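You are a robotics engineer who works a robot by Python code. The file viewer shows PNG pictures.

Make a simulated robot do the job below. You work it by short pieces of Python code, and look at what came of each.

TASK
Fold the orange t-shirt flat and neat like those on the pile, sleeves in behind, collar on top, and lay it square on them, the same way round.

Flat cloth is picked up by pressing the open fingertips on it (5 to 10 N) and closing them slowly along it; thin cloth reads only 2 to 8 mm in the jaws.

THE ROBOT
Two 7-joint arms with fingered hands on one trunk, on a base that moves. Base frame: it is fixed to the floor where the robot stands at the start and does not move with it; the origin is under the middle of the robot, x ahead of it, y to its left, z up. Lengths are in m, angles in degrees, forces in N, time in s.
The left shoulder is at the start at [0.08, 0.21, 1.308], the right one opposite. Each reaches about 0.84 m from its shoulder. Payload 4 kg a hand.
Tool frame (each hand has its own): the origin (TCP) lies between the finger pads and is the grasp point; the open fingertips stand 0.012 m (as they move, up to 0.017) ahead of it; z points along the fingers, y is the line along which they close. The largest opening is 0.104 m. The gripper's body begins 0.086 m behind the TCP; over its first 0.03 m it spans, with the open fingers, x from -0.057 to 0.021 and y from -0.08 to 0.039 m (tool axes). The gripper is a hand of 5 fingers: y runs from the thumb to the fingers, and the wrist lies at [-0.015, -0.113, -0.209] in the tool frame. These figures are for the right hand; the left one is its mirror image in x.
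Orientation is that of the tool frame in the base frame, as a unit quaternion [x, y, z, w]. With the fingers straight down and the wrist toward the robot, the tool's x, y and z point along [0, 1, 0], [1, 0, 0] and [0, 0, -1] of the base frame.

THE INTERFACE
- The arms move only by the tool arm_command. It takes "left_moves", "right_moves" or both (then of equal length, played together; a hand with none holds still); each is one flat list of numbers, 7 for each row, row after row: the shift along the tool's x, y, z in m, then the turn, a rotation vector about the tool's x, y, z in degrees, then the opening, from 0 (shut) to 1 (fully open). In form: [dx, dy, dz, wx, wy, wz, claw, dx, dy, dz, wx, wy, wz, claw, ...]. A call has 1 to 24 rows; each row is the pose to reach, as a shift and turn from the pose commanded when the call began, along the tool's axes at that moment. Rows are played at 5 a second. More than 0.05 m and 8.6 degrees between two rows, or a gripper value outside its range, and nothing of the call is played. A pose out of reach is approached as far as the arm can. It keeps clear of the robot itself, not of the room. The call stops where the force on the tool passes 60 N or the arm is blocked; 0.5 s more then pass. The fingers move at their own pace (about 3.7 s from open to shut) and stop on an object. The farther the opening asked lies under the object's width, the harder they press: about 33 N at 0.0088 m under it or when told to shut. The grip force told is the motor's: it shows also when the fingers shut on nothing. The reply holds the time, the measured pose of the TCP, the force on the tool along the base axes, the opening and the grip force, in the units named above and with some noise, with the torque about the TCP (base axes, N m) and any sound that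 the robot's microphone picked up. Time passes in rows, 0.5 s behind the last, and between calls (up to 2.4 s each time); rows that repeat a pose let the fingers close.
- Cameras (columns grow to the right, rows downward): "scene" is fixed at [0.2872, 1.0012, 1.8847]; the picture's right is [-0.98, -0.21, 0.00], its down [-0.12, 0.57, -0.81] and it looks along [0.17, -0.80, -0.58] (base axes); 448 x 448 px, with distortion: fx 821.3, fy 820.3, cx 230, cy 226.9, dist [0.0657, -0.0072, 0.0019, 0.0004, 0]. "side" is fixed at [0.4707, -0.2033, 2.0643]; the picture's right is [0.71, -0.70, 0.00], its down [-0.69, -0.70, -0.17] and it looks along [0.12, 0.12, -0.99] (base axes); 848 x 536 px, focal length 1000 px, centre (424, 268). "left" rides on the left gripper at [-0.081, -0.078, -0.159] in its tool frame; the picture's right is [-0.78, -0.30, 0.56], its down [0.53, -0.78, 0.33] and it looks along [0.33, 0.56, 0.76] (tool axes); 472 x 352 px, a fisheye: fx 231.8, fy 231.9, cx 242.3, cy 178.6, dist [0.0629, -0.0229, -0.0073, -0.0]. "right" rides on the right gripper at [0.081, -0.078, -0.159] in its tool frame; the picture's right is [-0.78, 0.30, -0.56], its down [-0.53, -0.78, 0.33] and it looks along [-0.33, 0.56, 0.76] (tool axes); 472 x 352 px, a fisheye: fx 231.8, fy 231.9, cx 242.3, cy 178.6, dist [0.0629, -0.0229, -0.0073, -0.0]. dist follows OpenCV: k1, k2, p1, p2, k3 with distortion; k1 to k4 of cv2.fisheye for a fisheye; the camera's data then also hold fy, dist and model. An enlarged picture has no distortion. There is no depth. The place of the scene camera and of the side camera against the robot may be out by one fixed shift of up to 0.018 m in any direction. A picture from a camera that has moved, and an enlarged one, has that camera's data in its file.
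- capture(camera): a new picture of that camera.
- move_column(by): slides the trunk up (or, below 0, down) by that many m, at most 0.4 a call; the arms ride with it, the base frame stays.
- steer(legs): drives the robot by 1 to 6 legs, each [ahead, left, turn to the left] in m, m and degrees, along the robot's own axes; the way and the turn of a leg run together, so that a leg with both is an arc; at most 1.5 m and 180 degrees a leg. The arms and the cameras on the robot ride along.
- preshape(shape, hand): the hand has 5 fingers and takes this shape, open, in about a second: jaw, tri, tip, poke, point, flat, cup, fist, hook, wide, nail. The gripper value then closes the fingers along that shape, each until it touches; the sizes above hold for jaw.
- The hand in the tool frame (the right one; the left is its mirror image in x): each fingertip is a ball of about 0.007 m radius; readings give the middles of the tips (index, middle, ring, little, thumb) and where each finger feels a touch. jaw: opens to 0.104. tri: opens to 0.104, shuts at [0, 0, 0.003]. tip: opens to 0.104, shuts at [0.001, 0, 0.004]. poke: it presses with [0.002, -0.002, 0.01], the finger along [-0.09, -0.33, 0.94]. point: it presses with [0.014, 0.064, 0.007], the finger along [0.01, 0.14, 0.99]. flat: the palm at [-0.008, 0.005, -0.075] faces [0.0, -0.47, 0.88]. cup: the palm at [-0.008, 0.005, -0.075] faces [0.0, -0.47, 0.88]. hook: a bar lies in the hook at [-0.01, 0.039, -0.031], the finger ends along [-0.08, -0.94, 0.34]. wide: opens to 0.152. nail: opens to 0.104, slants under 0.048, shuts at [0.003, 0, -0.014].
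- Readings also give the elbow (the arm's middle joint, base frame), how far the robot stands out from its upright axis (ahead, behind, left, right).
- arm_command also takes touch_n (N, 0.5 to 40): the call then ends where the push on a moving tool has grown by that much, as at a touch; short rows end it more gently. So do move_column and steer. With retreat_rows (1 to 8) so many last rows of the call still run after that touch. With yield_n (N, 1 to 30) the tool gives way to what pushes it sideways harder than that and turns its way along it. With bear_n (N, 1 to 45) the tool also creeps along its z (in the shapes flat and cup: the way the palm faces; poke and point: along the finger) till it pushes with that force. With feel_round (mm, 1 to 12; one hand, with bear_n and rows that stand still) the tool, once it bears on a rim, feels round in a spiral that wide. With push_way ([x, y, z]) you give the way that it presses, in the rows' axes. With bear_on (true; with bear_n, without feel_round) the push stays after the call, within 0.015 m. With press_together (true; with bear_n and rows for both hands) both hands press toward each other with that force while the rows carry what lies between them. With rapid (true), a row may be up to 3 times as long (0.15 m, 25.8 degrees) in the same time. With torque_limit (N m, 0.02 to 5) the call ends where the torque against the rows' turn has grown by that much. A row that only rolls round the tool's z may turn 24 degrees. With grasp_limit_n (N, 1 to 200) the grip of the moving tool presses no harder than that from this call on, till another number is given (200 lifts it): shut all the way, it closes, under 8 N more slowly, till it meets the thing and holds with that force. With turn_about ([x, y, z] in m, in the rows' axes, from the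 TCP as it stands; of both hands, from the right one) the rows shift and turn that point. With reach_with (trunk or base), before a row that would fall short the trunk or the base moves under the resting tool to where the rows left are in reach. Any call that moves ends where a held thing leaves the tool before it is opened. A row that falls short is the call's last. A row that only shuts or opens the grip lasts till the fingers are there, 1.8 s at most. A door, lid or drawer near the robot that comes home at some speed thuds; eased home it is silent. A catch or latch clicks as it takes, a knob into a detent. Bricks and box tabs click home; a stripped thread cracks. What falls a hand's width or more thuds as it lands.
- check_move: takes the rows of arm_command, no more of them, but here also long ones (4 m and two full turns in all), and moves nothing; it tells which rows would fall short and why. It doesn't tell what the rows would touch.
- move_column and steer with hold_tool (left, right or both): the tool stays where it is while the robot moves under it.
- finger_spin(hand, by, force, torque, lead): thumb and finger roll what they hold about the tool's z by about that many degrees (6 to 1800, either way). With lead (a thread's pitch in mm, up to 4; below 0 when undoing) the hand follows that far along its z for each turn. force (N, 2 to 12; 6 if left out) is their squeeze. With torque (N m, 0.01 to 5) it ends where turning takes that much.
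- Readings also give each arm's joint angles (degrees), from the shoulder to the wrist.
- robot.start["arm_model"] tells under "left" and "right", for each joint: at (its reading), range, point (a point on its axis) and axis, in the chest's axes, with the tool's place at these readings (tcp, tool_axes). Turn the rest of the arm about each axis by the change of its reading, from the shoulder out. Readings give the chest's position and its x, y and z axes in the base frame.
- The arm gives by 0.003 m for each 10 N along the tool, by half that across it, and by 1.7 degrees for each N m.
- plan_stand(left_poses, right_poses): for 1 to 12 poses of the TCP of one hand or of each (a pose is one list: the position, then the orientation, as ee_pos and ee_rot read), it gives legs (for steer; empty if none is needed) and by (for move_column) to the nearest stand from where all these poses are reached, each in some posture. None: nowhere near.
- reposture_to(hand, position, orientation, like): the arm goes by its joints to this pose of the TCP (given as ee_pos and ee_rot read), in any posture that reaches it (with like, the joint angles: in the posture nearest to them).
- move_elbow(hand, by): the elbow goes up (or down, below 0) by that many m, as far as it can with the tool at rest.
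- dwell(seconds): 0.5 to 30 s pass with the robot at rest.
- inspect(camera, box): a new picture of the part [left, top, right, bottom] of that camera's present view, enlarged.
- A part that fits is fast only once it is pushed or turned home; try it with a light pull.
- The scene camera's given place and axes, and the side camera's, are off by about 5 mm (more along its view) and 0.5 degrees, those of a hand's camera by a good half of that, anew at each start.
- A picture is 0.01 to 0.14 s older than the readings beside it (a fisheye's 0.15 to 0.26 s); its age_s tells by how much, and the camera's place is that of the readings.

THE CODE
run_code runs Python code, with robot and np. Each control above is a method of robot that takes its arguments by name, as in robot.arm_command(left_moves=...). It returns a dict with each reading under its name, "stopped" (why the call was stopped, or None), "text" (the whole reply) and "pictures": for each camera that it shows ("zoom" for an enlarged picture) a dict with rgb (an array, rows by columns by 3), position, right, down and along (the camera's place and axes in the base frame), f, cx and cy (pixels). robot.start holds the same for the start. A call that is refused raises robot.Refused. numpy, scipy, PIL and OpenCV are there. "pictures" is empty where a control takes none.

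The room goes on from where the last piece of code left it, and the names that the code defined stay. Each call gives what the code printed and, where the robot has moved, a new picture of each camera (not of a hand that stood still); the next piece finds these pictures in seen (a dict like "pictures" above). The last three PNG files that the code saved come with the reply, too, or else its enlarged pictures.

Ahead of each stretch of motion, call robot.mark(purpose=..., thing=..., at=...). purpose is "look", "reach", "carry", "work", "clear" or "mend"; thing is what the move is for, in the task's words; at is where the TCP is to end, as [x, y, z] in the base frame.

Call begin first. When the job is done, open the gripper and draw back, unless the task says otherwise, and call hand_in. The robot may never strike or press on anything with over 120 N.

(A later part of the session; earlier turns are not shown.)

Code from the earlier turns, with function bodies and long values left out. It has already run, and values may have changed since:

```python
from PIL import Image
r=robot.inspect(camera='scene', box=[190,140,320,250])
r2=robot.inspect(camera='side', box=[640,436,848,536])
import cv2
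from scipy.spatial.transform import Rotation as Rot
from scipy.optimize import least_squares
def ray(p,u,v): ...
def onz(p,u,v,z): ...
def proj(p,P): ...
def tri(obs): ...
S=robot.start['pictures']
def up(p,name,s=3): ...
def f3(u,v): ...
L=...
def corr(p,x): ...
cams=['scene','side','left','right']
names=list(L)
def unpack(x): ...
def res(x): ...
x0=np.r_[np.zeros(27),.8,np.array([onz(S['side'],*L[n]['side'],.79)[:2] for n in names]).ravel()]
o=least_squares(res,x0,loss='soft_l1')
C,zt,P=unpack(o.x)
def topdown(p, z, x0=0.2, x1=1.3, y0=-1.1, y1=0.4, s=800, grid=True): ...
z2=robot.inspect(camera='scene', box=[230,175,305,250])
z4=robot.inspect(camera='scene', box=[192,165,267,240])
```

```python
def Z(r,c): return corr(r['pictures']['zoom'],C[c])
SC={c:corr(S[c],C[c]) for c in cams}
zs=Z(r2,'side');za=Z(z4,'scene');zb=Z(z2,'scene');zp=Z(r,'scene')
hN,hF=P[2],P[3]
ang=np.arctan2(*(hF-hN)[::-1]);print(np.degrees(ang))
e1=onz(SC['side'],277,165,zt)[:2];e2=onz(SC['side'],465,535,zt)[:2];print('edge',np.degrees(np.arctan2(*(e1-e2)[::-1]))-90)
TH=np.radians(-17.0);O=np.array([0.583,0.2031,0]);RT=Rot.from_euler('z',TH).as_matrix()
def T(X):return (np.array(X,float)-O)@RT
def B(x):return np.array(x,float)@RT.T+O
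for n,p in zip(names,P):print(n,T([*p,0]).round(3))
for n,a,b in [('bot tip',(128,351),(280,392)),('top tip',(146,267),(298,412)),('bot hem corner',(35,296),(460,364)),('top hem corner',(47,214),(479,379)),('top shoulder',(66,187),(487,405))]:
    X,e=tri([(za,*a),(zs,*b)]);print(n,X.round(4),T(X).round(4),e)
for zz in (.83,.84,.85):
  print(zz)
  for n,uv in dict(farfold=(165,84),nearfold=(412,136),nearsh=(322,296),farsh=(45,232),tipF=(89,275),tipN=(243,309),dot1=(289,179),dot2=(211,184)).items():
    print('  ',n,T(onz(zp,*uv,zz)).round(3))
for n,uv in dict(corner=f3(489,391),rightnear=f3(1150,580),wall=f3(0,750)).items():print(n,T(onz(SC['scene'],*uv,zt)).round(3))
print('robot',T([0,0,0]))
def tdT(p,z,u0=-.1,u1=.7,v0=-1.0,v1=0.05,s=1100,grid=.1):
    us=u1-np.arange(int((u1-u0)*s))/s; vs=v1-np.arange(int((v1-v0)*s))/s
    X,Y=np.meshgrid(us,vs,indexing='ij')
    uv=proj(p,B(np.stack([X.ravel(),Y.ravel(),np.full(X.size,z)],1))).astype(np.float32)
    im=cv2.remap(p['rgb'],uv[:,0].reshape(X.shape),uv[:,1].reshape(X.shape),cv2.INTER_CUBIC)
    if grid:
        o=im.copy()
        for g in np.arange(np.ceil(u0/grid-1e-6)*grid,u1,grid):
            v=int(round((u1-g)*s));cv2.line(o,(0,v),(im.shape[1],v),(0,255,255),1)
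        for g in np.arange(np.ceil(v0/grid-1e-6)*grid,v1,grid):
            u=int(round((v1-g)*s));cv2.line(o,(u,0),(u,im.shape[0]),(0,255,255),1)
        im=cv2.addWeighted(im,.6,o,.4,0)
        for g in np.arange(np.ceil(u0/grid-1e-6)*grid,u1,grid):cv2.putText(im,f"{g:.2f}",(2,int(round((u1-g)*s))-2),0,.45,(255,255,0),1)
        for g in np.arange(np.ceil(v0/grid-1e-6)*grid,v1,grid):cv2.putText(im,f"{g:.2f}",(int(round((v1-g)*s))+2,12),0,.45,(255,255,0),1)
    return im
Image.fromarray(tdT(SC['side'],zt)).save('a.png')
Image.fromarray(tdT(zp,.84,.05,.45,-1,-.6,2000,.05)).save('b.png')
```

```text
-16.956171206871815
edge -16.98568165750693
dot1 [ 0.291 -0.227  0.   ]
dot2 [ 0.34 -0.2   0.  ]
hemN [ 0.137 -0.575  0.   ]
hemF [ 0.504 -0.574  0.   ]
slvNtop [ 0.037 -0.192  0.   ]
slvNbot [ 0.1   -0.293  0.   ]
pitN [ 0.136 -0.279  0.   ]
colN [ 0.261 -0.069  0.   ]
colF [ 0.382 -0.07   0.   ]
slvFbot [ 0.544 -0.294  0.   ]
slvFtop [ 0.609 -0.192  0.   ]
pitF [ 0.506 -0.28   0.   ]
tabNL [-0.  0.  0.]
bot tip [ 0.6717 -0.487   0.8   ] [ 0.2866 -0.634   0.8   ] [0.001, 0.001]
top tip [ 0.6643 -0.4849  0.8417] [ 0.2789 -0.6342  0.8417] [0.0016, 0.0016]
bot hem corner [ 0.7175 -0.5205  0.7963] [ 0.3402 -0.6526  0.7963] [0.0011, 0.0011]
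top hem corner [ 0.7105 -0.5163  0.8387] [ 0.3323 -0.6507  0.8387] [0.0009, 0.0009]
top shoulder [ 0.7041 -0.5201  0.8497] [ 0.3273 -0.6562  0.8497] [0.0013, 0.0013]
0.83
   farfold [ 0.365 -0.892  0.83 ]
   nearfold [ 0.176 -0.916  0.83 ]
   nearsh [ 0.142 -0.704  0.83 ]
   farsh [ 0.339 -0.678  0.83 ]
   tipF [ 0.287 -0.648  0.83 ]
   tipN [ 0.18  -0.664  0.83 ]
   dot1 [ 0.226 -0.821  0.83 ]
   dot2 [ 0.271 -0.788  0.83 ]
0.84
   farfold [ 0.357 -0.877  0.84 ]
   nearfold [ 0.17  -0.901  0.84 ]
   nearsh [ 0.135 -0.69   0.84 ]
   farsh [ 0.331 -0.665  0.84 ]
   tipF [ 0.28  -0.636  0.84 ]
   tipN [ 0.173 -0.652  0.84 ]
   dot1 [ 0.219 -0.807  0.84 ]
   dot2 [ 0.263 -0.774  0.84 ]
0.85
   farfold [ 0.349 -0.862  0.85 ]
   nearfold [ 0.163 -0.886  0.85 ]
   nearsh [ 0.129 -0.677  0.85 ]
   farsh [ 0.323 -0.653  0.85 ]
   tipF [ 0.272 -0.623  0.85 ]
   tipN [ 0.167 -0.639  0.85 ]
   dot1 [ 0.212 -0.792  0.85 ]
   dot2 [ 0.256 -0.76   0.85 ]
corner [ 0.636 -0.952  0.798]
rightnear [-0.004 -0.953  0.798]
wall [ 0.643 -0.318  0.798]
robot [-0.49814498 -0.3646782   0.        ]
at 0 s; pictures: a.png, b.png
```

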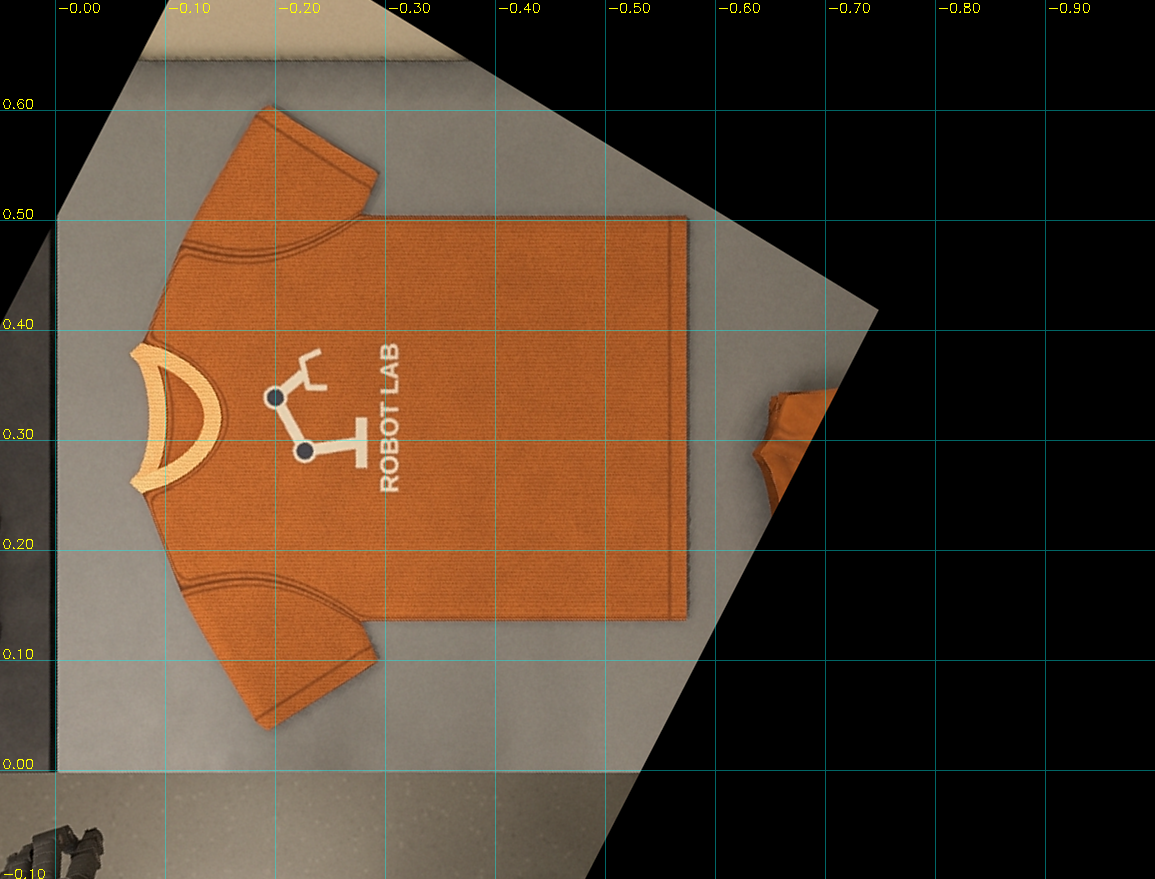

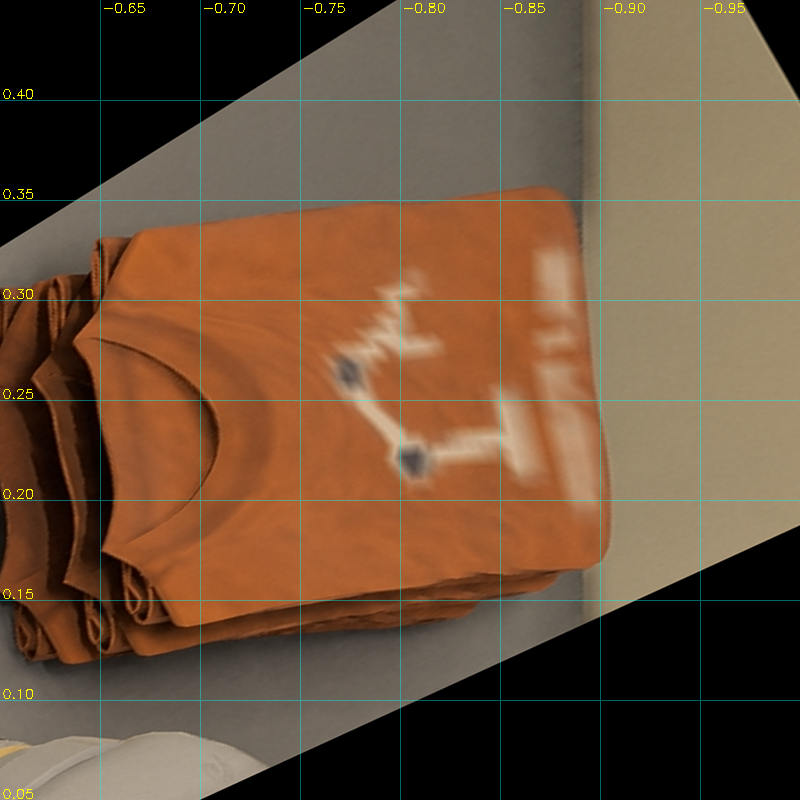

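```python
X,e=tri([(SC['right'],*f3(96,694)),(SC['left'],*f3(1175,915)),(SC['side'],212,432)]);print('base screw',X,e)
zb_=X[2]
for n,uv in dict(a=(100,665),b=(235,748),c=(280,900),col1=(120,962),col2=(5,875)).items():print(n,onz(SC['right'],*f3(*uv),zb_).round(3))
for n,uv in dict(legL=(222,498),legL2=(203,475),legR=(578,880)).items():print(n,T(onz(SC['right'],*f3(*uv),0)).round(3))
print('legR scene',T(onz(SC['scene'],*f3(1020,1272),0)).round(3),'door foot',T(onz(SC['scene'],*f3(1170,1310),0)).round(3),T(onz(SC['scene'],*f3(1225,1325),0)).round(3),'skirt',T(onz(SC['scene'],*f3(900,1190),0)).round(3))
AM=robot.start['arm_model']
def fk(h,q):
    m=AM[h];R=np.eye(3);t=np.zeros(3);pts=[]
    for a,p,q0,qi in zip(m['axis'],m['point'],m['at'],q):
        a=np.array(a);p=np.array(p);pts.append(R@p+t)
        Ri=Rot.from_rotvec(a/np.linalg.norm(a)*np.radians(qi-q0)).as_matrix()
        t=R@(p-Ri@p)+t;R=R@Ri
    return R@np.array(m['tcp'])+t,R@np.array(m['tool_axes']).T,pts
def ori(yaw=0,tilt=0,roll=0):
    # table frame. yaw: heading of tool y; tilt>0: fingers point ahead; roll about tool y
    R0=np.array([[0,1,0],[1,0,0],[0,0,-1.]]).T
    return Rot.from_euler('z',yaw,degrees=True).as_matrix()@Rot.from_euler('y',-tilt,degrees=True).as_matrix()@R0@Rot.from_euler('y',roll,degrees=True).as_matrix()
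print(ori(0,30).round(2))
def ik(h,p,R,stand,q0=None,w=0.002):
    # p,R in table frame; stand=(u,v,heading,zchest)
    Rs=Rot.from_euler('z',stand[2],degrees=True).as_matrix()
    pl=Rs.T@(np.array(p)-[stand[0],stand[1],stand[3]]);Rl=Rs.T@R
    rg=np.array(AM[h]['range']);q0=np.array(AM[h]['at'] if q0 is None else q0)
    def f(q):
        a,b,_=fk(h,q);return np.r_[(a-pl)*10,Rot.from_matrix(b@Rl.T).as_rotvec()*2,np.radians(q-q0)*w]
    o=least_squares(f,np.clip(q0,rg[:,0]+3.1,rg[:,1]-3.1),bounds=(rg[:,0]+3,rg[:,1]-3))
    pts=[Rs@x+[stand[0],stand[1],stand[3]] for x in fk(h,o.x)[2]]
    return o.x,np.linalg.norm(o.fun[:6]),pts[3]
for st in [(-.28,-.337,0,1.308),(-.28,-.337,0,1.36)]:
  print(st)
  for h,v in(('left',-.125),('right',-.549)):
    q=None
    for u,z,a in [(.223,.81,0),(.34,1.0,10),(.16,.82,30),(.335,.81,0),(.13,.99,0),(.325,.82,-20)]:
        q,e,el=ik(h,[u,v,z],ori(0,a),st,q);print(h,u,z,a,q.round(0),round(e,4),el.round(2))
```

```text
base screw [0.21119774 0.08573412 0.25262256] [0.0014, 0.0044, 0.005]
a [0.244 0.099 0.253]
b [ 0.254 -0.108  0.253]
c [ 0.112 -0.243  0.253]
col1 [-0.071 -0.089  0.253]
col2 [-0.066  0.093  0.253]
legL [ 0.022 -0.034  0.   ]
legL2 [0.019 0.022 0.   ]
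legR [ 0.015 -0.945  0.   ]
legR scene [ 0.024 -0.91  -0.   ] door foot [-0.121 -0.939  0.   ] [-0.172 -0.948  0.   ] skirt [ 0.173 -0.948  0.   ]
[[ 0.    0.87  0.5 ]
 [ 1.    0.    0.  ]
 [ 0.    0.5  -0.87]]
(-0.28, -0.337, 0, 1.308)
left 0.223 0.81 0 [-56.  15.  73.  82.  -2. -51. -20.] 0.0 [-0.18 -0.19  1.02]
left 0.34 1.0 10 [-35.  43.  59.  86. -15. -66. -30.] 0.0 [-0.05 -0.25  1.08]
left 0.16 0.82 30 [ -9. -22.   8.  90.   7.  -1.  -4.] 0.0 [-0.33 -0.11  1.04]
left 0.335 0.81 0 [ -2.  28.   8.  55.  -0. -46.  -6.] 0.0 [-0.08 -0.13  1.03]
left 0.13 0.99 0 [ -3.   1.   7. 124.   2. -89.  -4.] 0.0 [-0.21 -0.13  1.01]
left 0.325 0.82 -20 [  0.  44.   4.  38.  -2. -65.  -3.] 0.0 [-0.01 -0.13  1.08]
right 0.223 0.81 0 [ 62.  14. -73.  82.   7. -50.  12.] 0.0 [-0.19 -0.62  1.02]
right 0.34 1.0 10 [ 40.  43. -59.  86.  19. -64.  25.] 0.0 [-0.06 -0.69  1.08]
right 0.16 0.82 30 [ 41. -23. -19.  90.  76. -19. -92.] 0.0 [-0.31 -0.46  1.04]
right 0.335 0.81 0 [ 11.  29. -15.  55.   6. -46.   2.] 0.0 [-0.08 -0.57  1.04]
right 0.13 0.99 0 [ 15.   1. -11. 124.   3. -89.  -4.] 0.0 [-0.21 -0.55  1.01]
right 0.325 0.82 -20 [  5.  44.  -9.  38.   6. -65.   0.] 0.0 [-0.01 -0.57  1.08]
(-0.28, -0.337, 0, 1.36)
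left 0.223 0.81 0 [-53.  14.  71.  72.  -0. -42. -22.] 0.0 [-0.18 -0.19  1.07]
left 0.34 1.0 10 [-36.  38.  61.  81. -12. -58. -30.] 0.0 [-0.07 -0.24  1.12]
left 0.16 0.82 30 [-16. -18.  12.  77.  17.   8. -12.] 0.0 [-0.31 -0.1   1.08]
left 0.335 0.81 0 [ -4.  30.  12.  43.  -1. -36.  -8.] 0.0 [-0.07 -0.14  1.09]
left 0.13 0.99 0 [ -5.  -6.   9. 119.   3. -76.  -3.] 0.0 [-0.25 -0.12  1.06]
left 0.325 0.82 -20 [  1.  46.   5.  24.  -3. -53.  -3.] 0.0 [ 0.   -0.13  1.14]
right 0.223 0.81 0 [ 59.  14. -72.  72.   6. -41.  13.] 0.0 [-0.18 -0.61  1.07]
right 0.34 1.0 10 [ 41.  38. -61.  81.  15. -56.  24.] 0.0 [-0.08 -0.67  1.12]
right 0.16 0.82 30 [ -3. -17.   5.  77. -20.   8.  20.] 0.0 [-0.31 -0.55  1.08]
right 0.335 0.81 0 [  1.  30.   2.  43.   2. -36.  -5.] 0.0 [-0.07 -0.55  1.09]
right 0.13 0.99 0 [  2.  -6.   3. 119.   3. -76.  -4.] 0.0 [-0.25 -0.54  1.06]
right 0.325 0.82 -20 [  2.  46.   1.  24.   0. -53.  -3.] 0.0 [ 0.   -0.55  1.14]
at 0 s; pictures: none, as the robot has not moved
```

```python
from scipy.spatial.transform import Slerp
from scipy.interpolate import PchipInterpolator, CubicSpline
ST={'r':robot.start}
def pose(h):
    r=ST['r'];return T(r[h+'_ee_pos']),RT.T@Rot.from_quat(r[h+'_ee_rot']).as_matrix()
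def show(r=None):
    if r is not None: ST['r']=r
    r=ST['r'];print('t',r['time'],'stopped',r['stopped'],'base',T([*r['robot x, y, heading'][:2],0])[:2].round(3),round(r['robot x, y, heading'][2]+17,1),'chest z',r['chest position'][2])
    for h in('left','right'):
        p,R=pose(h);print(h,p.round(4),'y',R[:,1].round(2),'z',R[:,2].round(2),'F',(np.array(r[h+'_wrist_force'])@RT).round(1),'w',r[h+'_gripper_width'],'grip',r[h+'_finger_force'],'q',r[h+'_joint angles'],'elb',T(r[h+'_elbow']).round(2))
    return r
def rows(h,seq,base=None):
    p0,R0=pose(h) if base is None else base;out=[]
    for p,R,c in seq:
        out+=list(R0.T@(np.array(p)-p0))+list(np.degrees(Rot.from_matrix(R0.T@R).as_rotvec()))+[float(np.clip(c,0,1))]
    return [round(float(x),5) for x in out]
def ease(n,k=1.0):
    s=np.arange(1,n+1)/n;return (1-k)*s+k*(3*s*s-2*s**3)
def path(h,wps,n,c0,k=.7,knots=None):
    # wps: list of (p,R,claw); smooth curve from the present pose
    p0,R0=pose(h);Pp=np.array([p0]+[w[0] for w in wps]);Rs=Rot.from_matrix([R0]+[w[1] for w in wps]);cs=[c0]+[w[2] for w in wps]
    if knots is None:
        d=np.r_[0,np.cumsum(np.linalg.norm(np.diff(Pp,axis=0),axis=1)+1e-4)];knots=d/d[-1]
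    s=np.clip(ease(n,k),0,1);f=PchipInterpolator(knots,Pp);sl=Slerp(knots,Rs)
    return [(f(x),sl(x).as_matrix(),np.interp(x,knots,cs)) for x in s]
robot.mark(purpose='reach',thing='orange t-shirt',at=list(map(float,B([0.169,-0.224,1.07]))))
r=show(robot.steer(legs=[[0.223,-0.003,-16.9]]))
print(r['text'])
```

```text
t 2.5 stopped None base [-0.275 -0.332] -0.1 chest z 1.3075
left [ 0.1732 -0.2251  1.0725] y [ 1. -0. -0.] z [-0.  0. -1.] F [ 3.  -0.2 -1.8] w 0.1036 grip 0.0 q [-65.1, 38.9, 57.0, 120.0, -34.0, -98.0, -15.1] elb [-0.13 -0.3   1.07]
right [ 0.0475 -0.618   1.0616] y [ 1. -0. -0.] z [-0. -0. -1.] F [-0.9  0.6 -1.9] w 0.1036 grip 0.1 q [97.0, 13.4, -66.4, 142.0, 30.2, -109.0, -7.7] elb [-0.22 -0.6   1.01]
time: 2.5
left_ee_pos: [0.6828, -0.0628, 1.0725]
left_ee_rot: [0.805, 0.593, 0.0, -0.002]
left_wrist_force: [2.8, -1.1, -1.8]
left_ft_torque: [-0.05, 0.39, 0.12]
left_gripper_width: 0.1036
left_finger_force: 0.0
left_shape: jaw
left_fingertips: [[-0.0062, 0.0575, 0.0027], [0.011, 0.0596, 0.0041], [0.0274, 0.0604, -0.0001], [0.0439, 0.0562, -0.0189], [0.0002, -0.0589, 0.0025]]
left_joint angles: [-65.1, 38.9, 57.0, 120.0, -34.0, -98.0, -15.1]
left_elbow: [0.37, -0.041, 1.067]
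right_ee_pos: [0.4477, -0.4018, 1.0616]
right_ee_rot: [0.805, 0.593, -0.001, -0.001]
right_wrist_force: [-0.7, 0.8, -1.9]
right_ft_torque: [0.03, -0.26, -0.14]
right_gripper_width: 0.1036
right_finger_force: 0.1
right_shape: jaw
right_fingertips: [[0.0069, 0.0585, 0.003], [-0.0104, 0.0587, 0.0043], [-0.0275, 0.059, -0.0005], [-0.0436, 0.0567, -0.0195], [0.0, -0.0593, 0.0018]]
right_joint angles: [97.0, 13.4, -66.4, 142.0, 30.2, -109.0, -7.7]
right_elbow: [0.196, -0.31, 1.014]
trunk travel left (down, up): [-0.683, 0.157]
robot x, y, heading: [0.2226, -0.0336, -17.1]
stands out: [0.52, 0.27, 0.3, 0.34]
chest position: [0.2258, -0.0386, 1.3075]
chest axes: [[0.9547, -0.2974, -0.0017], [0.2974, 0.9547, 0.0009], [0.0014, -0.0014, 1.0]]
at 2 s; pictures: scene, right, left, side
```

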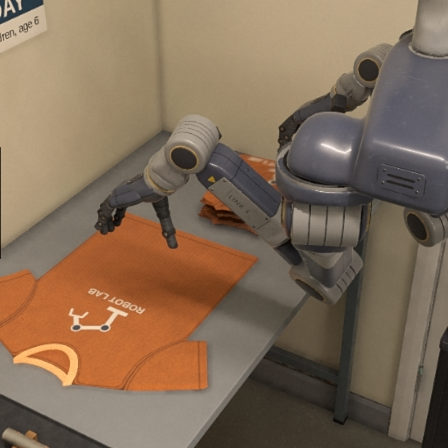

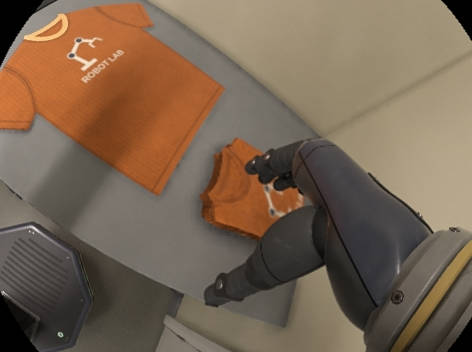

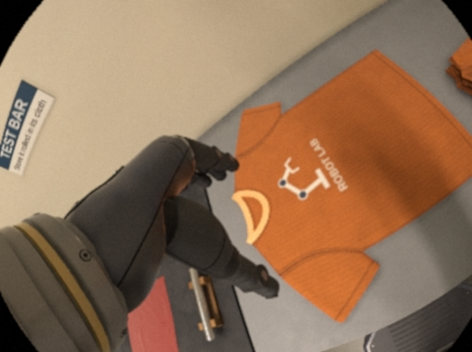

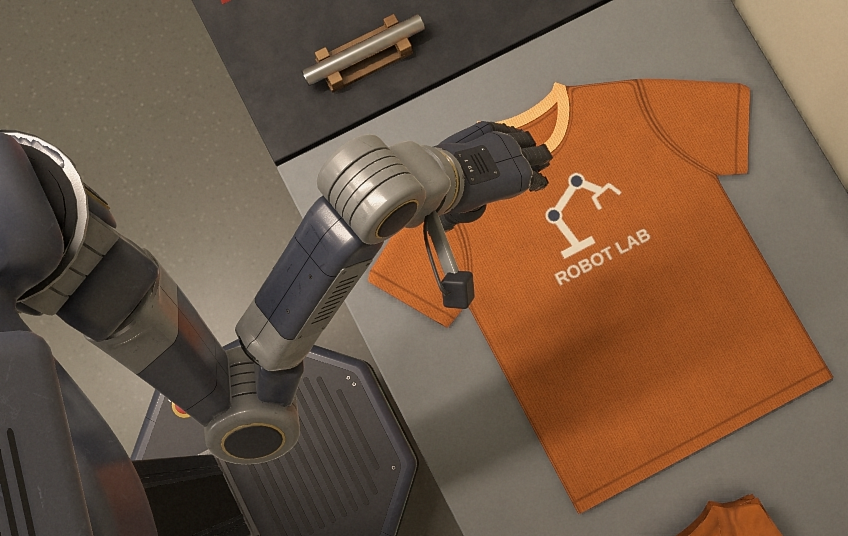

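```python
S1=dict(seen)
def CC(p,c):
    if c in('scene','side'): return corr(p,C[c])
    # hand cameras: carry the fitted correction along in the camera's own frame
    p0=S[c];A0=np.array([p0['right'],p0['down'],p0['along']]);A1=np.array([p['right'],p['down'],p['along']])
    return corr(p,np.r_[A1.T@A0@C[c][:3],A1.T@A0@C[c][3:]])
zr1=robot.inspect(camera='right',box=[190,120,330,260])['pictures']['zoom']
Image.fromarray(zr1['rgb']).resize((944,944),Image.LANCZOS).save('c.png')
Image.fromarray(tdT(CC(S1['right'],'right'),zt)).save('a.png')
Image.fromarray(tdT(CC(S1['left'],'left'),zt)).save('b.png')
```

```text
at 2 s; pictures: c.png, a.png, b.png
```

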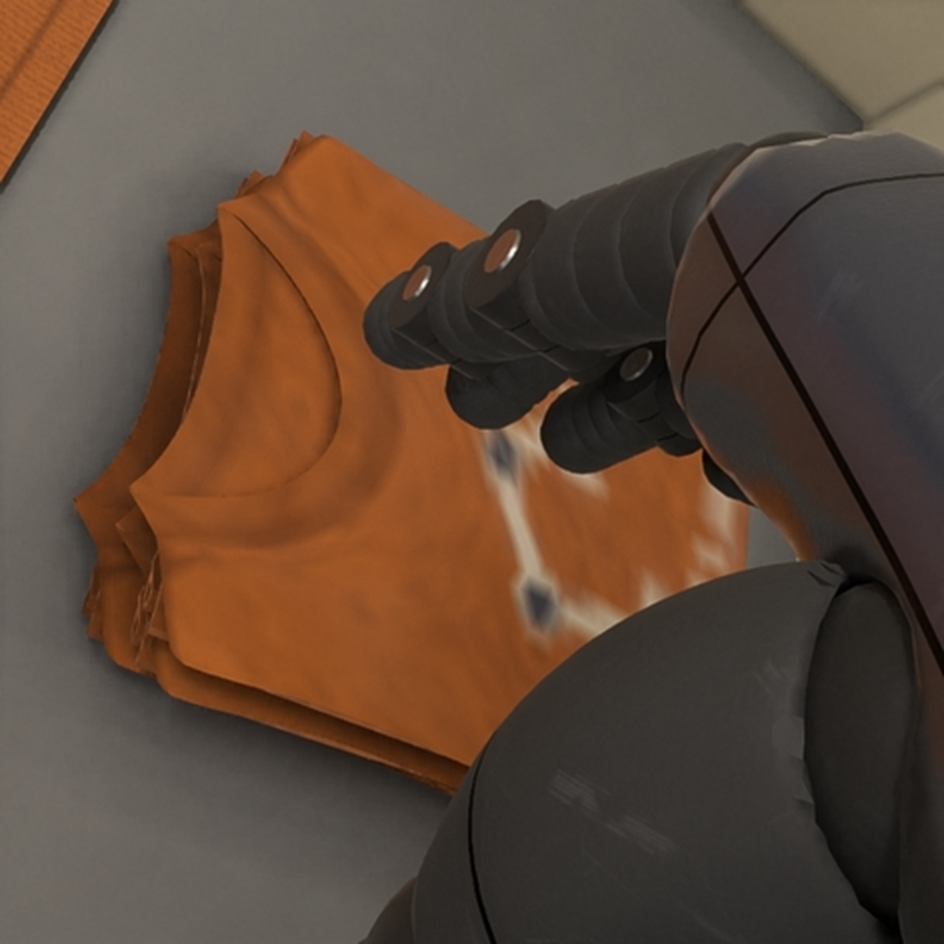

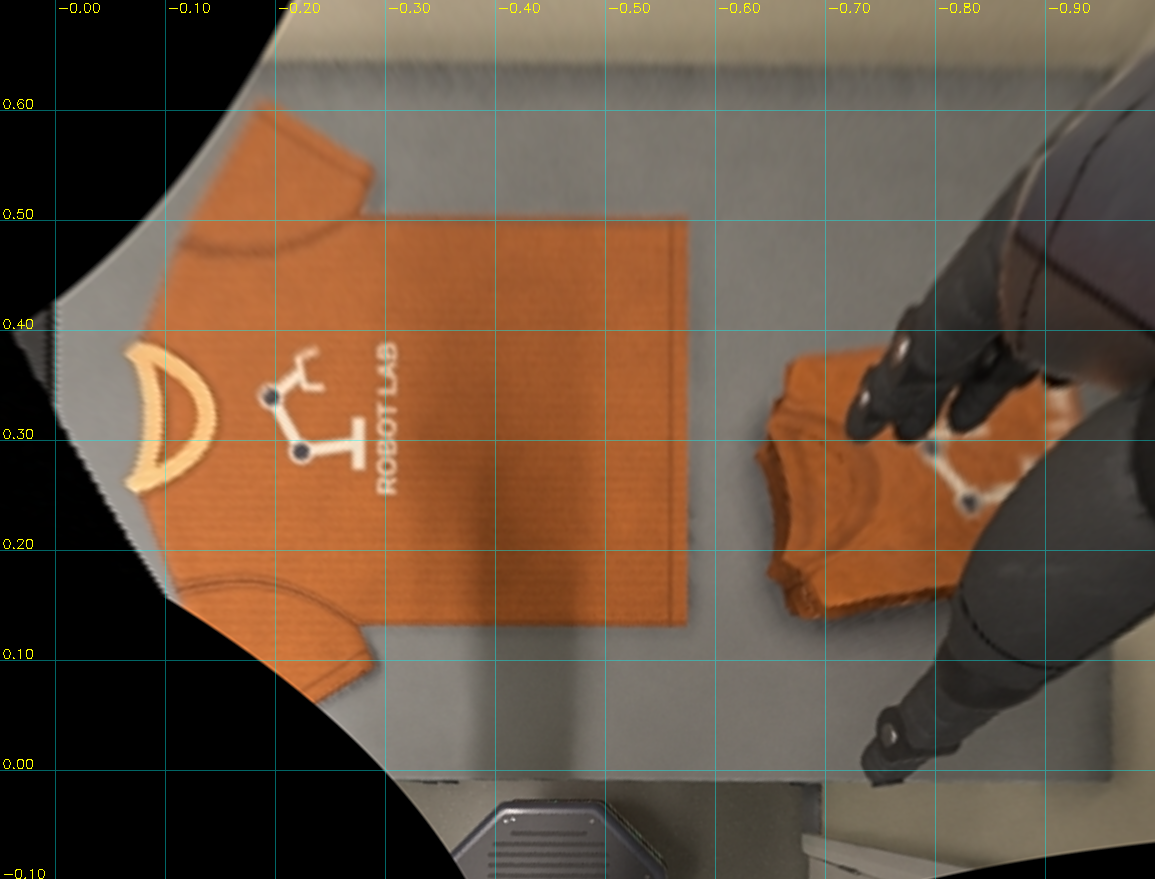

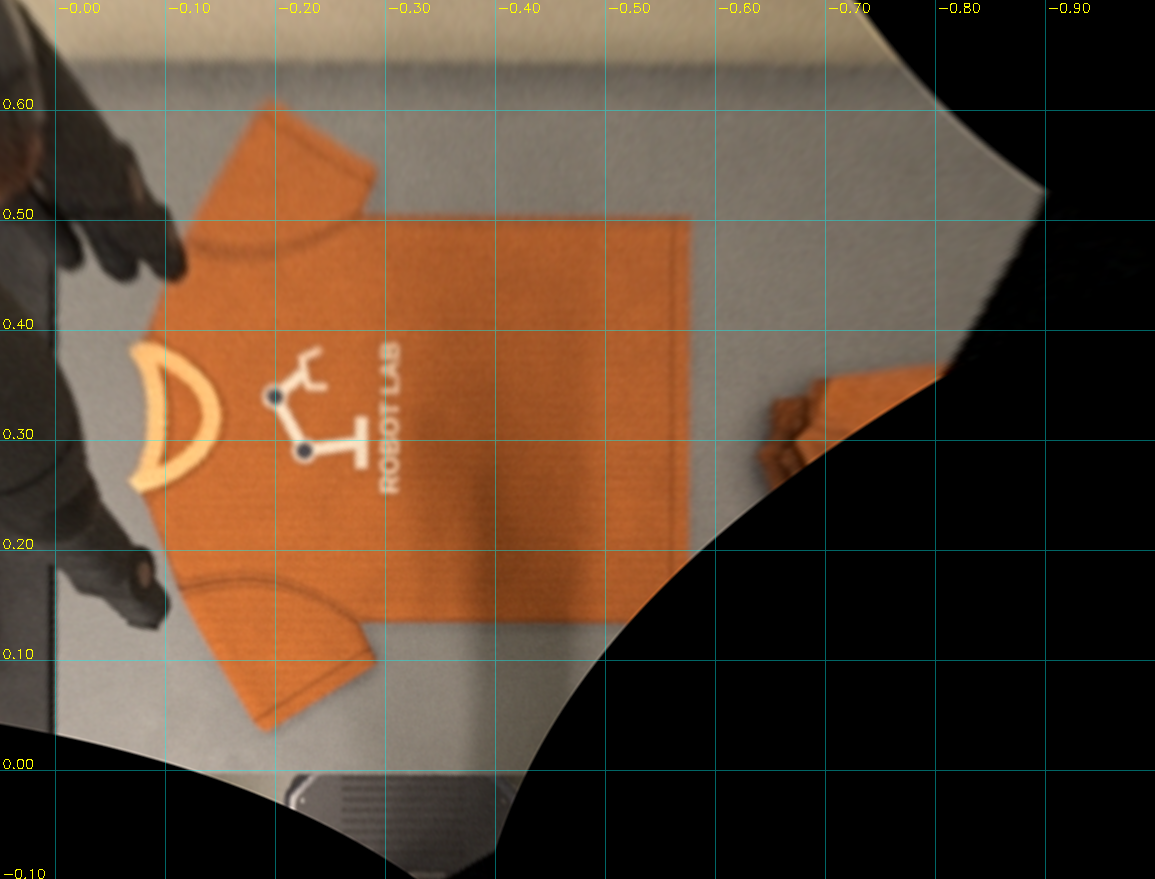

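```python
R0=ori()
gL=np.array([0.221,-0.126,0.835]);gR=np.array([0.221,-0.549,0.835])
sl=path('left',[(gL+[-.008,-.012,.07],R0,.5),(gL,R0,.5)],13,1.0);sr=path('right',[(gR+[-.025,-.008,.07],R0,.5),(gR,R0,.5)],13,1.0)
print(robot.check_move(left_moves=rows('left',sl),right_moves=rows('right',sr))['text'])
robot.mark(purpose='reach',thing='orange t-shirt, near fold line at shoulder and hem',at=list(map(float,B(gL))))
r=show(robot.arm_command(left_moves=rows('left',sl),right_moves=rows('right',sr)))
print(r['left_fingertips'],r['right_fingertips'])
```

```text
every row is in reach
left fingertips at the last pose, as now bent (base frame): [[0.81, -0.004, 0.832], [0.816, 0.012, 0.831], [0.822, 0.028, 0.835], [0.824, 0.043, 0.854], [0.7, 0.036, 0.833]]
right fingertips at the last pose, as now bent (base frame): [[0.691, -0.396, 0.833], [0.687, -0.413, 0.832], [0.682, -0.429, 0.836], [0.676, -0.443, 0.855], [0.577, -0.368, 0.834]]
t 6.2 stopped None base [-0.276 -0.332] -0.1 chest z 1.3077
left [ 0.2207 -0.1254  0.8355] y [ 1. -0. -0.] z [-0.  0. -1.] F [ 2.9 -1.2 -2.8] w 0.0517 grip 0.0 q [-63.4, 12.8, 78.1, 89.7, -2.0, -56.8, -17.9] elb [-0.18 -0.19  1.01]
right [ 0.2204 -0.5477  0.8358] y [ 1. -0. -0.] z [-0.  0. -1.] F [-0.5  0.3  0.6] w 0.0513 grip 0.0 q [67.4, 11.8, -74.8, 89.4, 6.0, -55.8, 9.2] elb [-0.19 -0.6   1.01]
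[[-0.0063, 0.0324, 0.0042], [0.0106, 0.033, 0.0038], [0.0267, 0.0343, -0.0003], [0.0421, 0.0369, -0.0119], [0.0002, -0.0345, 0.0027]] [[0.0061, 0.0325, 0.0047], [-0.0113, 0.0331, 0.0043], [-0.0273, 0.0335, 0.0001], [-0.0435, 0.0354, -0.0113], [-0.0001, -0.0337, 0.0031]]
at 6 s; pictures: scene, right, left, side
```

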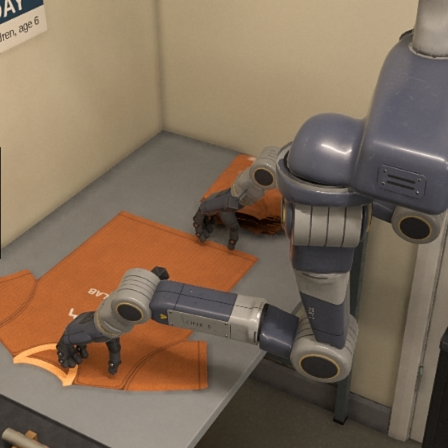

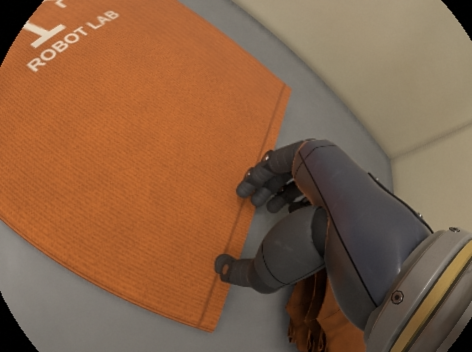

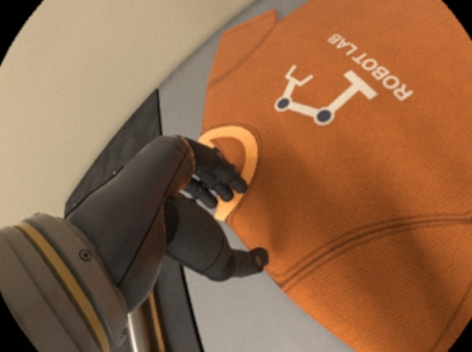

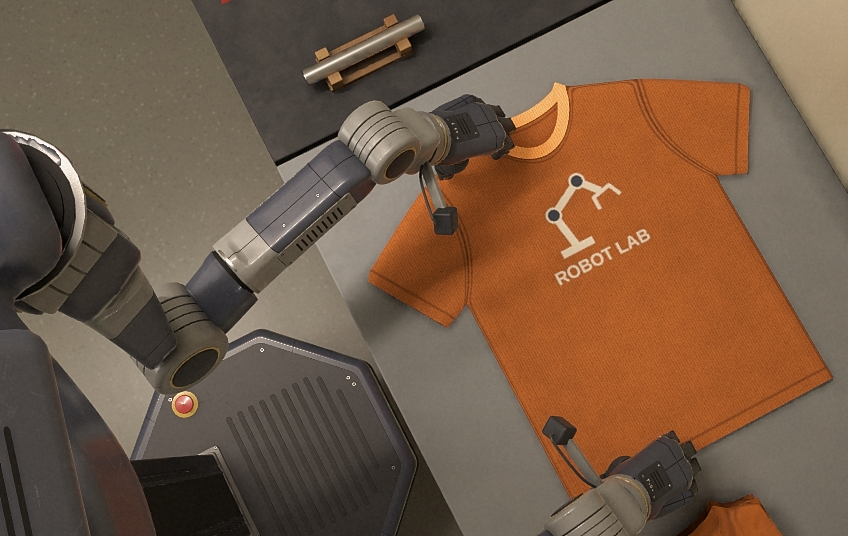

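```python
S2=dict(seen)
def f3T(obs): X,e=tri(obs);return T(X).round(4),e
print(f3T([(CC(S2['left'],'left'),324,115.5),(CC(S1['left'],'left'),302,195),(SC['side'],553.8,215.5)]))
print(f3T([(CC(S2['left'],'left'),283,103.5),(CC(S1['left'],'left'),283,183),(SC['side'],576.5,181)]))
print(f3T([(CC(S2['right'],'right'),215,331),(CC(S1['right'],'right'),160,194),(SC['side'],579,514)]))
def tipsT(h,r=None):
    p,R=pose(h);return p+np.array(ST['r'][h+'_fingertips'])@R.T
def mapimg(h,pic,z,u0,u1,v0,v1,s=3000,pts=()):
    im=tdT(CC(pic,h),z,u0,u1,v0,v1,s,.05)
    for t in pts: cv2.circle(im,(int((v1-t[1])*s),int((u1-t[0])*s)),int(.007*s),(0,255,0),1)
    return im
a=mapimg('left',S2['left'],.8,.1,.35,-.25,-.03,pts=tipsT('left'));b=mapimg('right',S2['right'],.8,.1,.35,-.62,-.40,pts=tipsT('right'))
Image.fromarray(np.hstack([a,b])).save('a.png')
```

```text
(array([ 0.2884, -0.2275,  0.8032]), [0.001, 0.0019, 0.0014])
(array([ 0.3376, -0.2011,  0.801 ]), [0.0006, 0.0013, 0.0008])
(array([ 0.1332, -0.5737,  0.811 ]), [0.0016, 0.0016, 0.0031])
at 6 s; pictures: a.png
```

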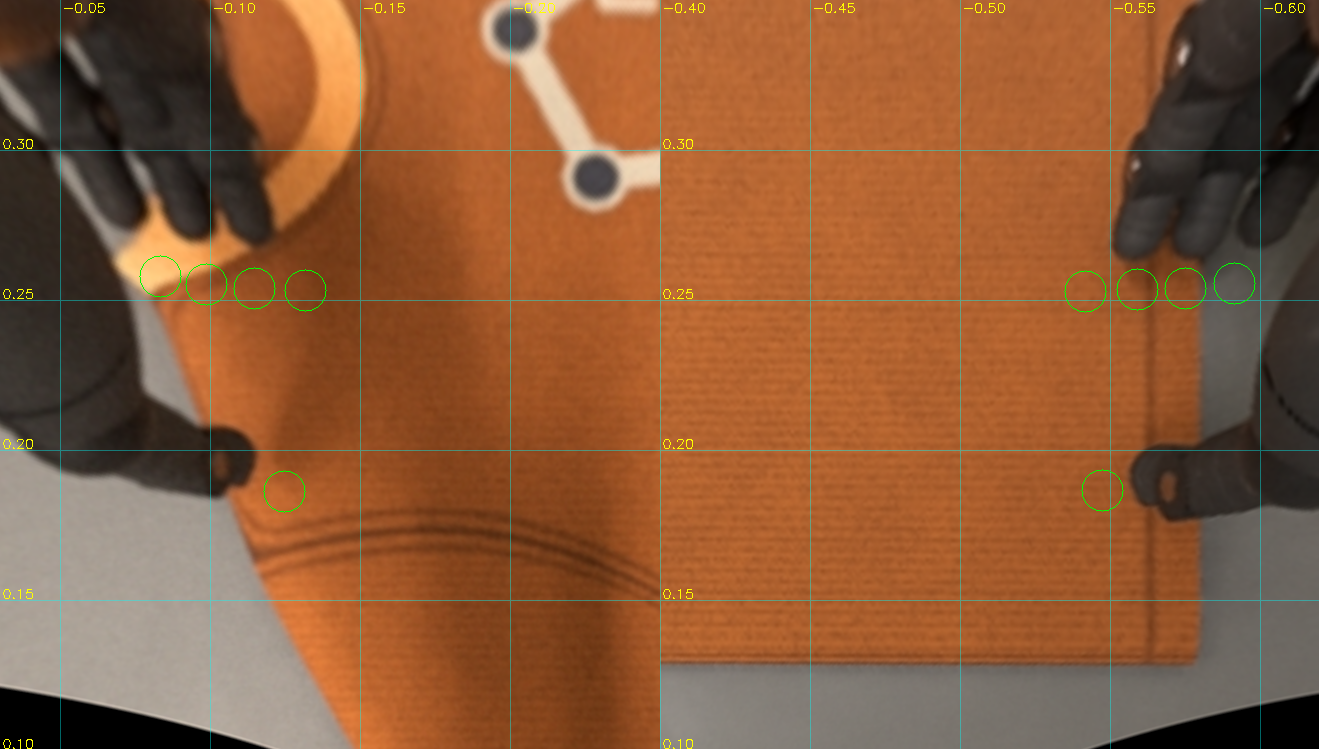

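```python
Rg=ori(0,1.2)
tl=np.array([0.2205,-0.1255,0.826]);tr=np.array([0.2185,-0.552,0.826])
sl=path('left',[(tl,Rg,.5)],3,.5);sl+=[sl[-1]]*7
sr=path('right',[(tr,Rg,.5)],3,.5);sr+=[sr[-1]]*7
robot.mark(purpose='reach',thing='orange t-shirt, near fold line at shoulder and hem',at=list(map(float,B([.2205,-.1255,.812]))))
r=show(robot.arm_command(left_moves=rows('left',sl),right_moves=rows('right',sr),bear_n=7))
print(r['text'])
```

```text
t 8.4 stopped None base [-0.276 -0.332] -0.1 chest z 1.3079
left [ 0.2195 -0.1256  0.8126] y [1.   0.01 0.01] z [ 0.01 -0.   -1.  ] F [ 3.4 -1.2  7.1] w 0.052 grip 0.1 q [-66.0, 10.0, 79.0, 85.8, -0.2, -50.9, -15.3] elb [-0.19 -0.18  1.01]
right [ 0.2188 -0.5519  0.8142] y [1.   0.   0.02] z [ 0.02  0.   -1.  ] F [0.4 2.2 8.2] w 0.0524 grip 0.1 q [70.4, 9.2, -75.2, 85.8, 6.0, -50.2, 5.0] elb [-0.2  -0.59  1.01]
time: 8.4
left_ee_pos: [0.7562, 0.0188, 0.8126]
left_ee_rot: [0.802, 0.597, 0.003, 0.007]
left_wrist_force: [2.9, -2.1, 7.1]
left_mean force: [2.64, -1.39, 5.64]
left_ft_torque: [0.22, 0.63, -0.01]
left_gripper_width: 0.052
left_finger_force: 0.1
left_shape: jaw
left_fingertips: [[-0.0077, 0.0328, 0.004], [0.012, 0.0331, 0.0043], [0.0267, 0.0343, -0.0003], [0.0421, 0.0369, -0.0119], [0.0002, -0.0345, 0.0027]]
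left_joint angles: [-66.0, 10.0, 79.0, 85.8, -0.2, -50.9, -15.3]
left_elbow: [0.349, 0.09, 1.012]
right_ee_pos: [0.6309, -0.3887, 0.8142]
right_ee_rot: [0.803, 0.595, 0.007, 0.007]
right_wrist_force: [1.0, 2.0, 8.2]
right_mean force: [0.34, 0.6, 4.34]
right_ft_torque: [-0.01, 0.31, -0.08]
right_gripper_width: 0.0524
right_finger_force: 0.1
right_shape: jaw
right_fingertips: [[0.0061, 0.0325, 0.0047], [-0.0113, 0.0331, 0.0043], [-0.0273, 0.0335, 0.0001], [-0.0435, 0.0354, -0.0113], [-0.0001, -0.0337, 0.0031]]
right_joint angles: [70.4, 9.2, -75.2, 85.8, 6.0, -50.2, 5.0]
right_elbow: [0.22, -0.305, 1.011]
left joints allow a turn about the tool's z of: [170.0, -170.0]
right joints allow a turn about the tool's z of: [160.0, -170.0]
trunk travel left (down, up): [-0.683, 0.157]
robot x, y, heading: [0.2225, -0.0336, -17.1]
stands out: [0.56, 0.27, 0.3, 0.31]
chest position: [0.2242, -0.037, 1.3079]
chest axes: [[0.9548, -0.2974, -0.0002], [0.2974, 0.9548, 0.0001], [0.0002, -0.0002, 1.0]]
at 8 s; pictures: scene, right, left, side
```

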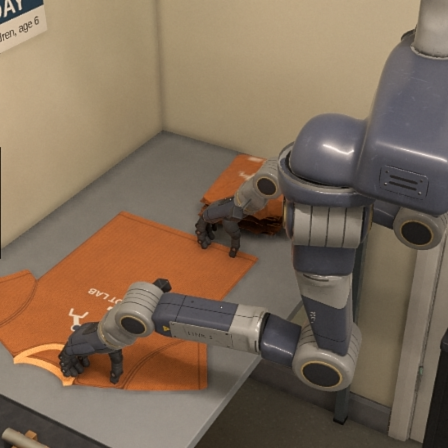

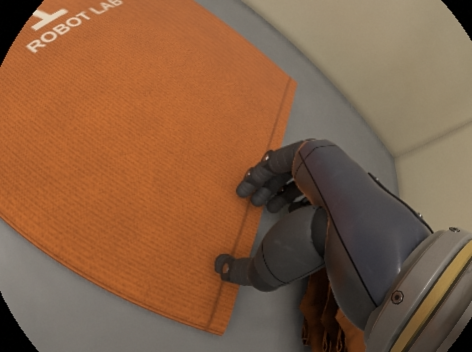

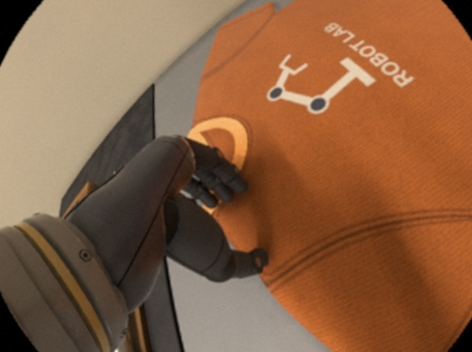

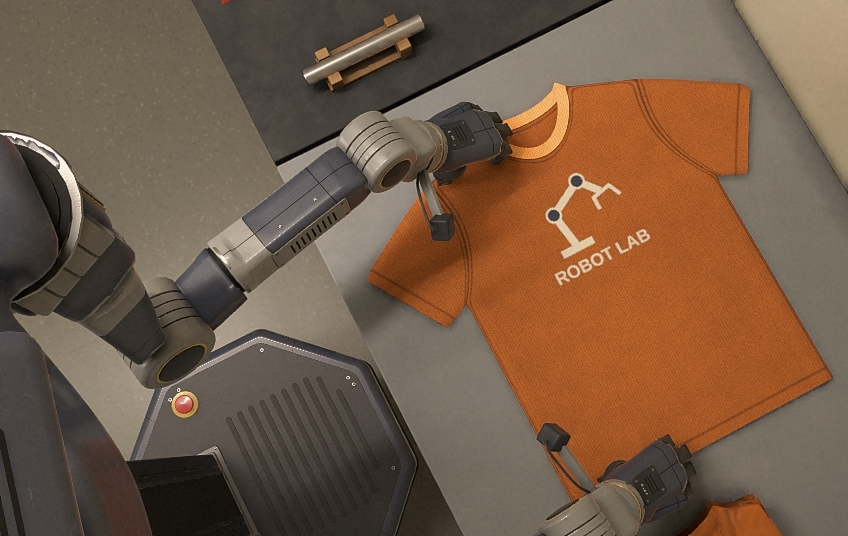

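```python
def still(cs): return [x for c in cs for x in (0,0,0,0,0,0,float(c))]
cs=list(np.linspace(.5,0,14)[1:])+[0,0]
robot.mark(purpose='work',thing='orange t-shirt, pinch the near fold line',at=list(map(float,B([.2205,-.1255,.812]))))
r=show(robot.arm_command(left_moves=still(cs),right_moves=still(cs),bear_n=7))
print(r['text'])
zl=robot.inspect(camera='left',box=[170,150,320,290]);zr=robot.inspect(camera='right',box=[170,160,320,300])
```

```text
t 15.3 stopped None base [-0.276 -0.332] -0.1 chest z 1.3078
left [ 0.2207 -0.1269  0.8119] y [1.   0.01 0.03] z [ 0.03 -0.   -1.  ] F [ 2.3 -1.1  7.1] w 0.006 grip 33.2 q [-66.9, 9.1, 79.1, 85.7, 0.5, -49.7, -14.6] elb [-0.19 -0.17  1.01]
right [ 0.2197 -0.5526  0.8131] y [1.   0.   0.03] z [ 0.03  0.   -1.  ] F [0.2 1.1 6.2] w 0.0058 grip 33.5 q [70.8, 8.5, -75.0, 85.6, 5.6, -49.2, 4.3] elb [-0.2  -0.59  1.01]
time: 15.3
left_ee_pos: [0.7569, 0.0172, 0.8119]
left_ee_rot: [0.802, 0.597, 0.007, 0.013]
left_wrist_force: [1.9, -1.7, 7.1]
left_mean force: [3.12, -0.79, 6.84]
left_ft_torque: [-0.01, 0.4, -0.14]
left_gripper_width: 0.006
left_finger_force: 33.2
left_shape: jaw
left_fingertips: [[-0.0047, 0.0123, 0.0037], [0.012, 0.0096, 0.0034], [0.0274, 0.006, -0.0003], [0.0434, 0.0079, -0.0128], [-0.001, -0.0023, 0.0001]]
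left_joint angles: [-66.9, 9.1, 79.1, 85.7, 0.5, -49.7, -14.6]
left_elbow: [0.348, 0.094, 1.011]
right_ee_pos: [0.6315, -0.3896, 0.8131]
right_ee_rot: [0.803, 0.595, 0.01, 0.011]
right_wrist_force: [0.5, 1.0, 6.2]
right_mean force: [0.2, -0.27, 6.74]
right_ft_torque: [-0.14, -0.01, -0.26]
right_gripper_width: 0.0058
right_finger_force: 33.5
right_shape: jaw
right_fingertips: [[0.0058, 0.0111, 0.0046], [-0.0108, 0.0092, 0.0038], [-0.027, 0.0052, -0.0003], [-0.0424, 0.007, -0.0119], [0.002, -0.0036, 0.0001]]
right_joint angles: [70.8, 8.5, -75.0, 85.6, 5.6, -49.2, 4.3]
right_elbow: [0.22, -0.301, 1.01]
left joints allow a turn about the tool's z of: [170.0, -170.0]
right joints allow a turn about the tool's z of: [160.0, -170.0]
trunk travel left (down, up): [-0.683, 0.157]
robot x, y, heading: [0.2225, -0.0336, -17.1]
stands out: [0.54, 0.27, 0.29, 0.31]
chest position: [0.2238, -0.0375, 1.3078]
chest axes: [[0.9547, -0.2976, 0.0], [0.2976, 0.9547, 0.0005], [-0.0001, -0.0005, 1.0]]
at 15 s; pictures: scene, right, left, side, 020_zoom.png, 021_zoom.png
```

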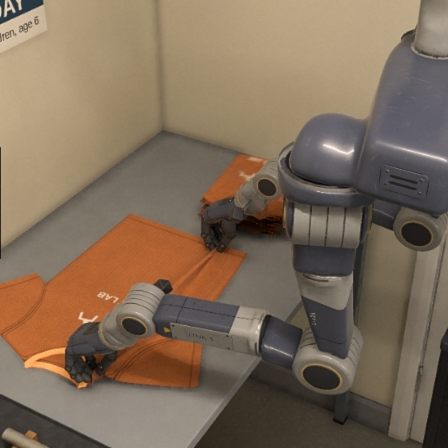

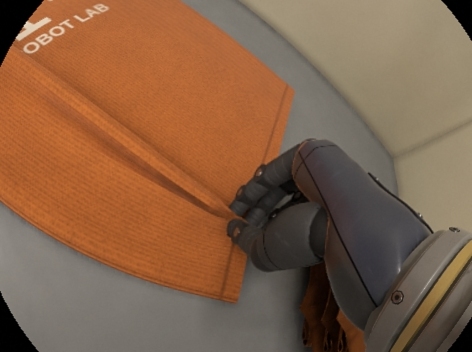

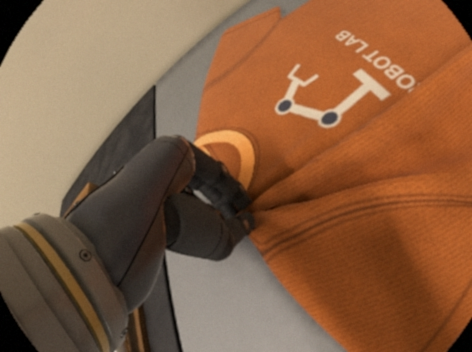

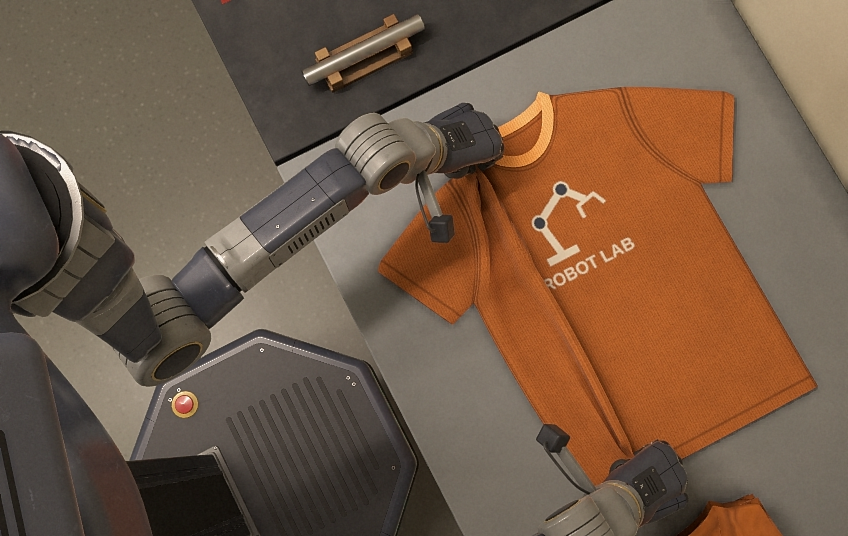

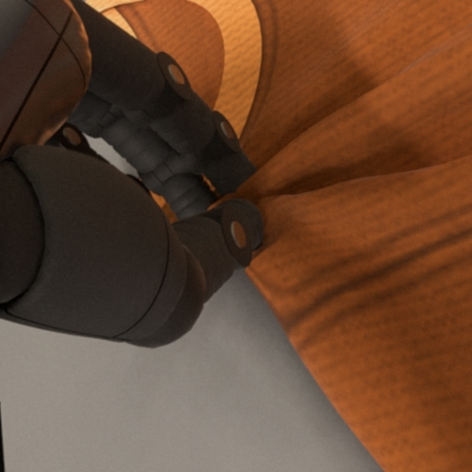

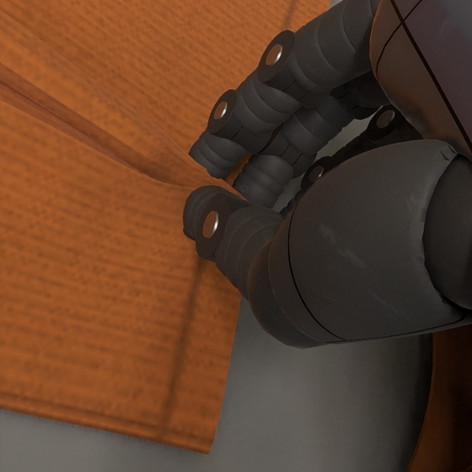

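```python
vL,vR=-0.1255,-0.554
Ra=ori(0,5)
sl=path('left',[([.245,vL,.90],Rg,0),([.33,vL,1.0],Ra,0)],11,0)
sr=path('right',[([.245,vR,.90],Rg,0),([.33,vR,1.0],Ra,0)],11,0)
robot.mark(purpose='work',thing='orange t-shirt, fold the near side under',at=list(map(float,B([.33,vL,1.0]))))
r=show(robot.arm_command(left_moves=rows('left',sl),right_moves=rows('right',sr)))
zz=robot.inspect(camera='scene',box=[0,130,280,410])
```

```text
t 18.1 stopped None base [-0.276 -0.332] -0.1 chest z 1.3073
left [ 0.3309 -0.1249  0.9948] y [ 1.   -0.    0.08] z [ 0.08  0.   -1.  ] F [ 0.3  0.1 -1.8] w 0.0034 grip 33.0 q [-35.5, 43.9, 59.1, 87.5, -19.0, -72.1, -29.3] elb [-0.04 -0.26  1.08]
right [ 0.331  -0.5527  0.995 ] y [1.   0.   0.08] z [ 0.08 -0.01 -1.  ] F [-0.6  0.8 -1. ] w 0.004 grip 33.1 q [40.2, 43.7, -58.0, 87.0, 22.0, -70.4, 22.9] elb [-0.05 -0.69  1.08]
at 18 s; pictures: scene, right, left, side, 024_zoom.png
```

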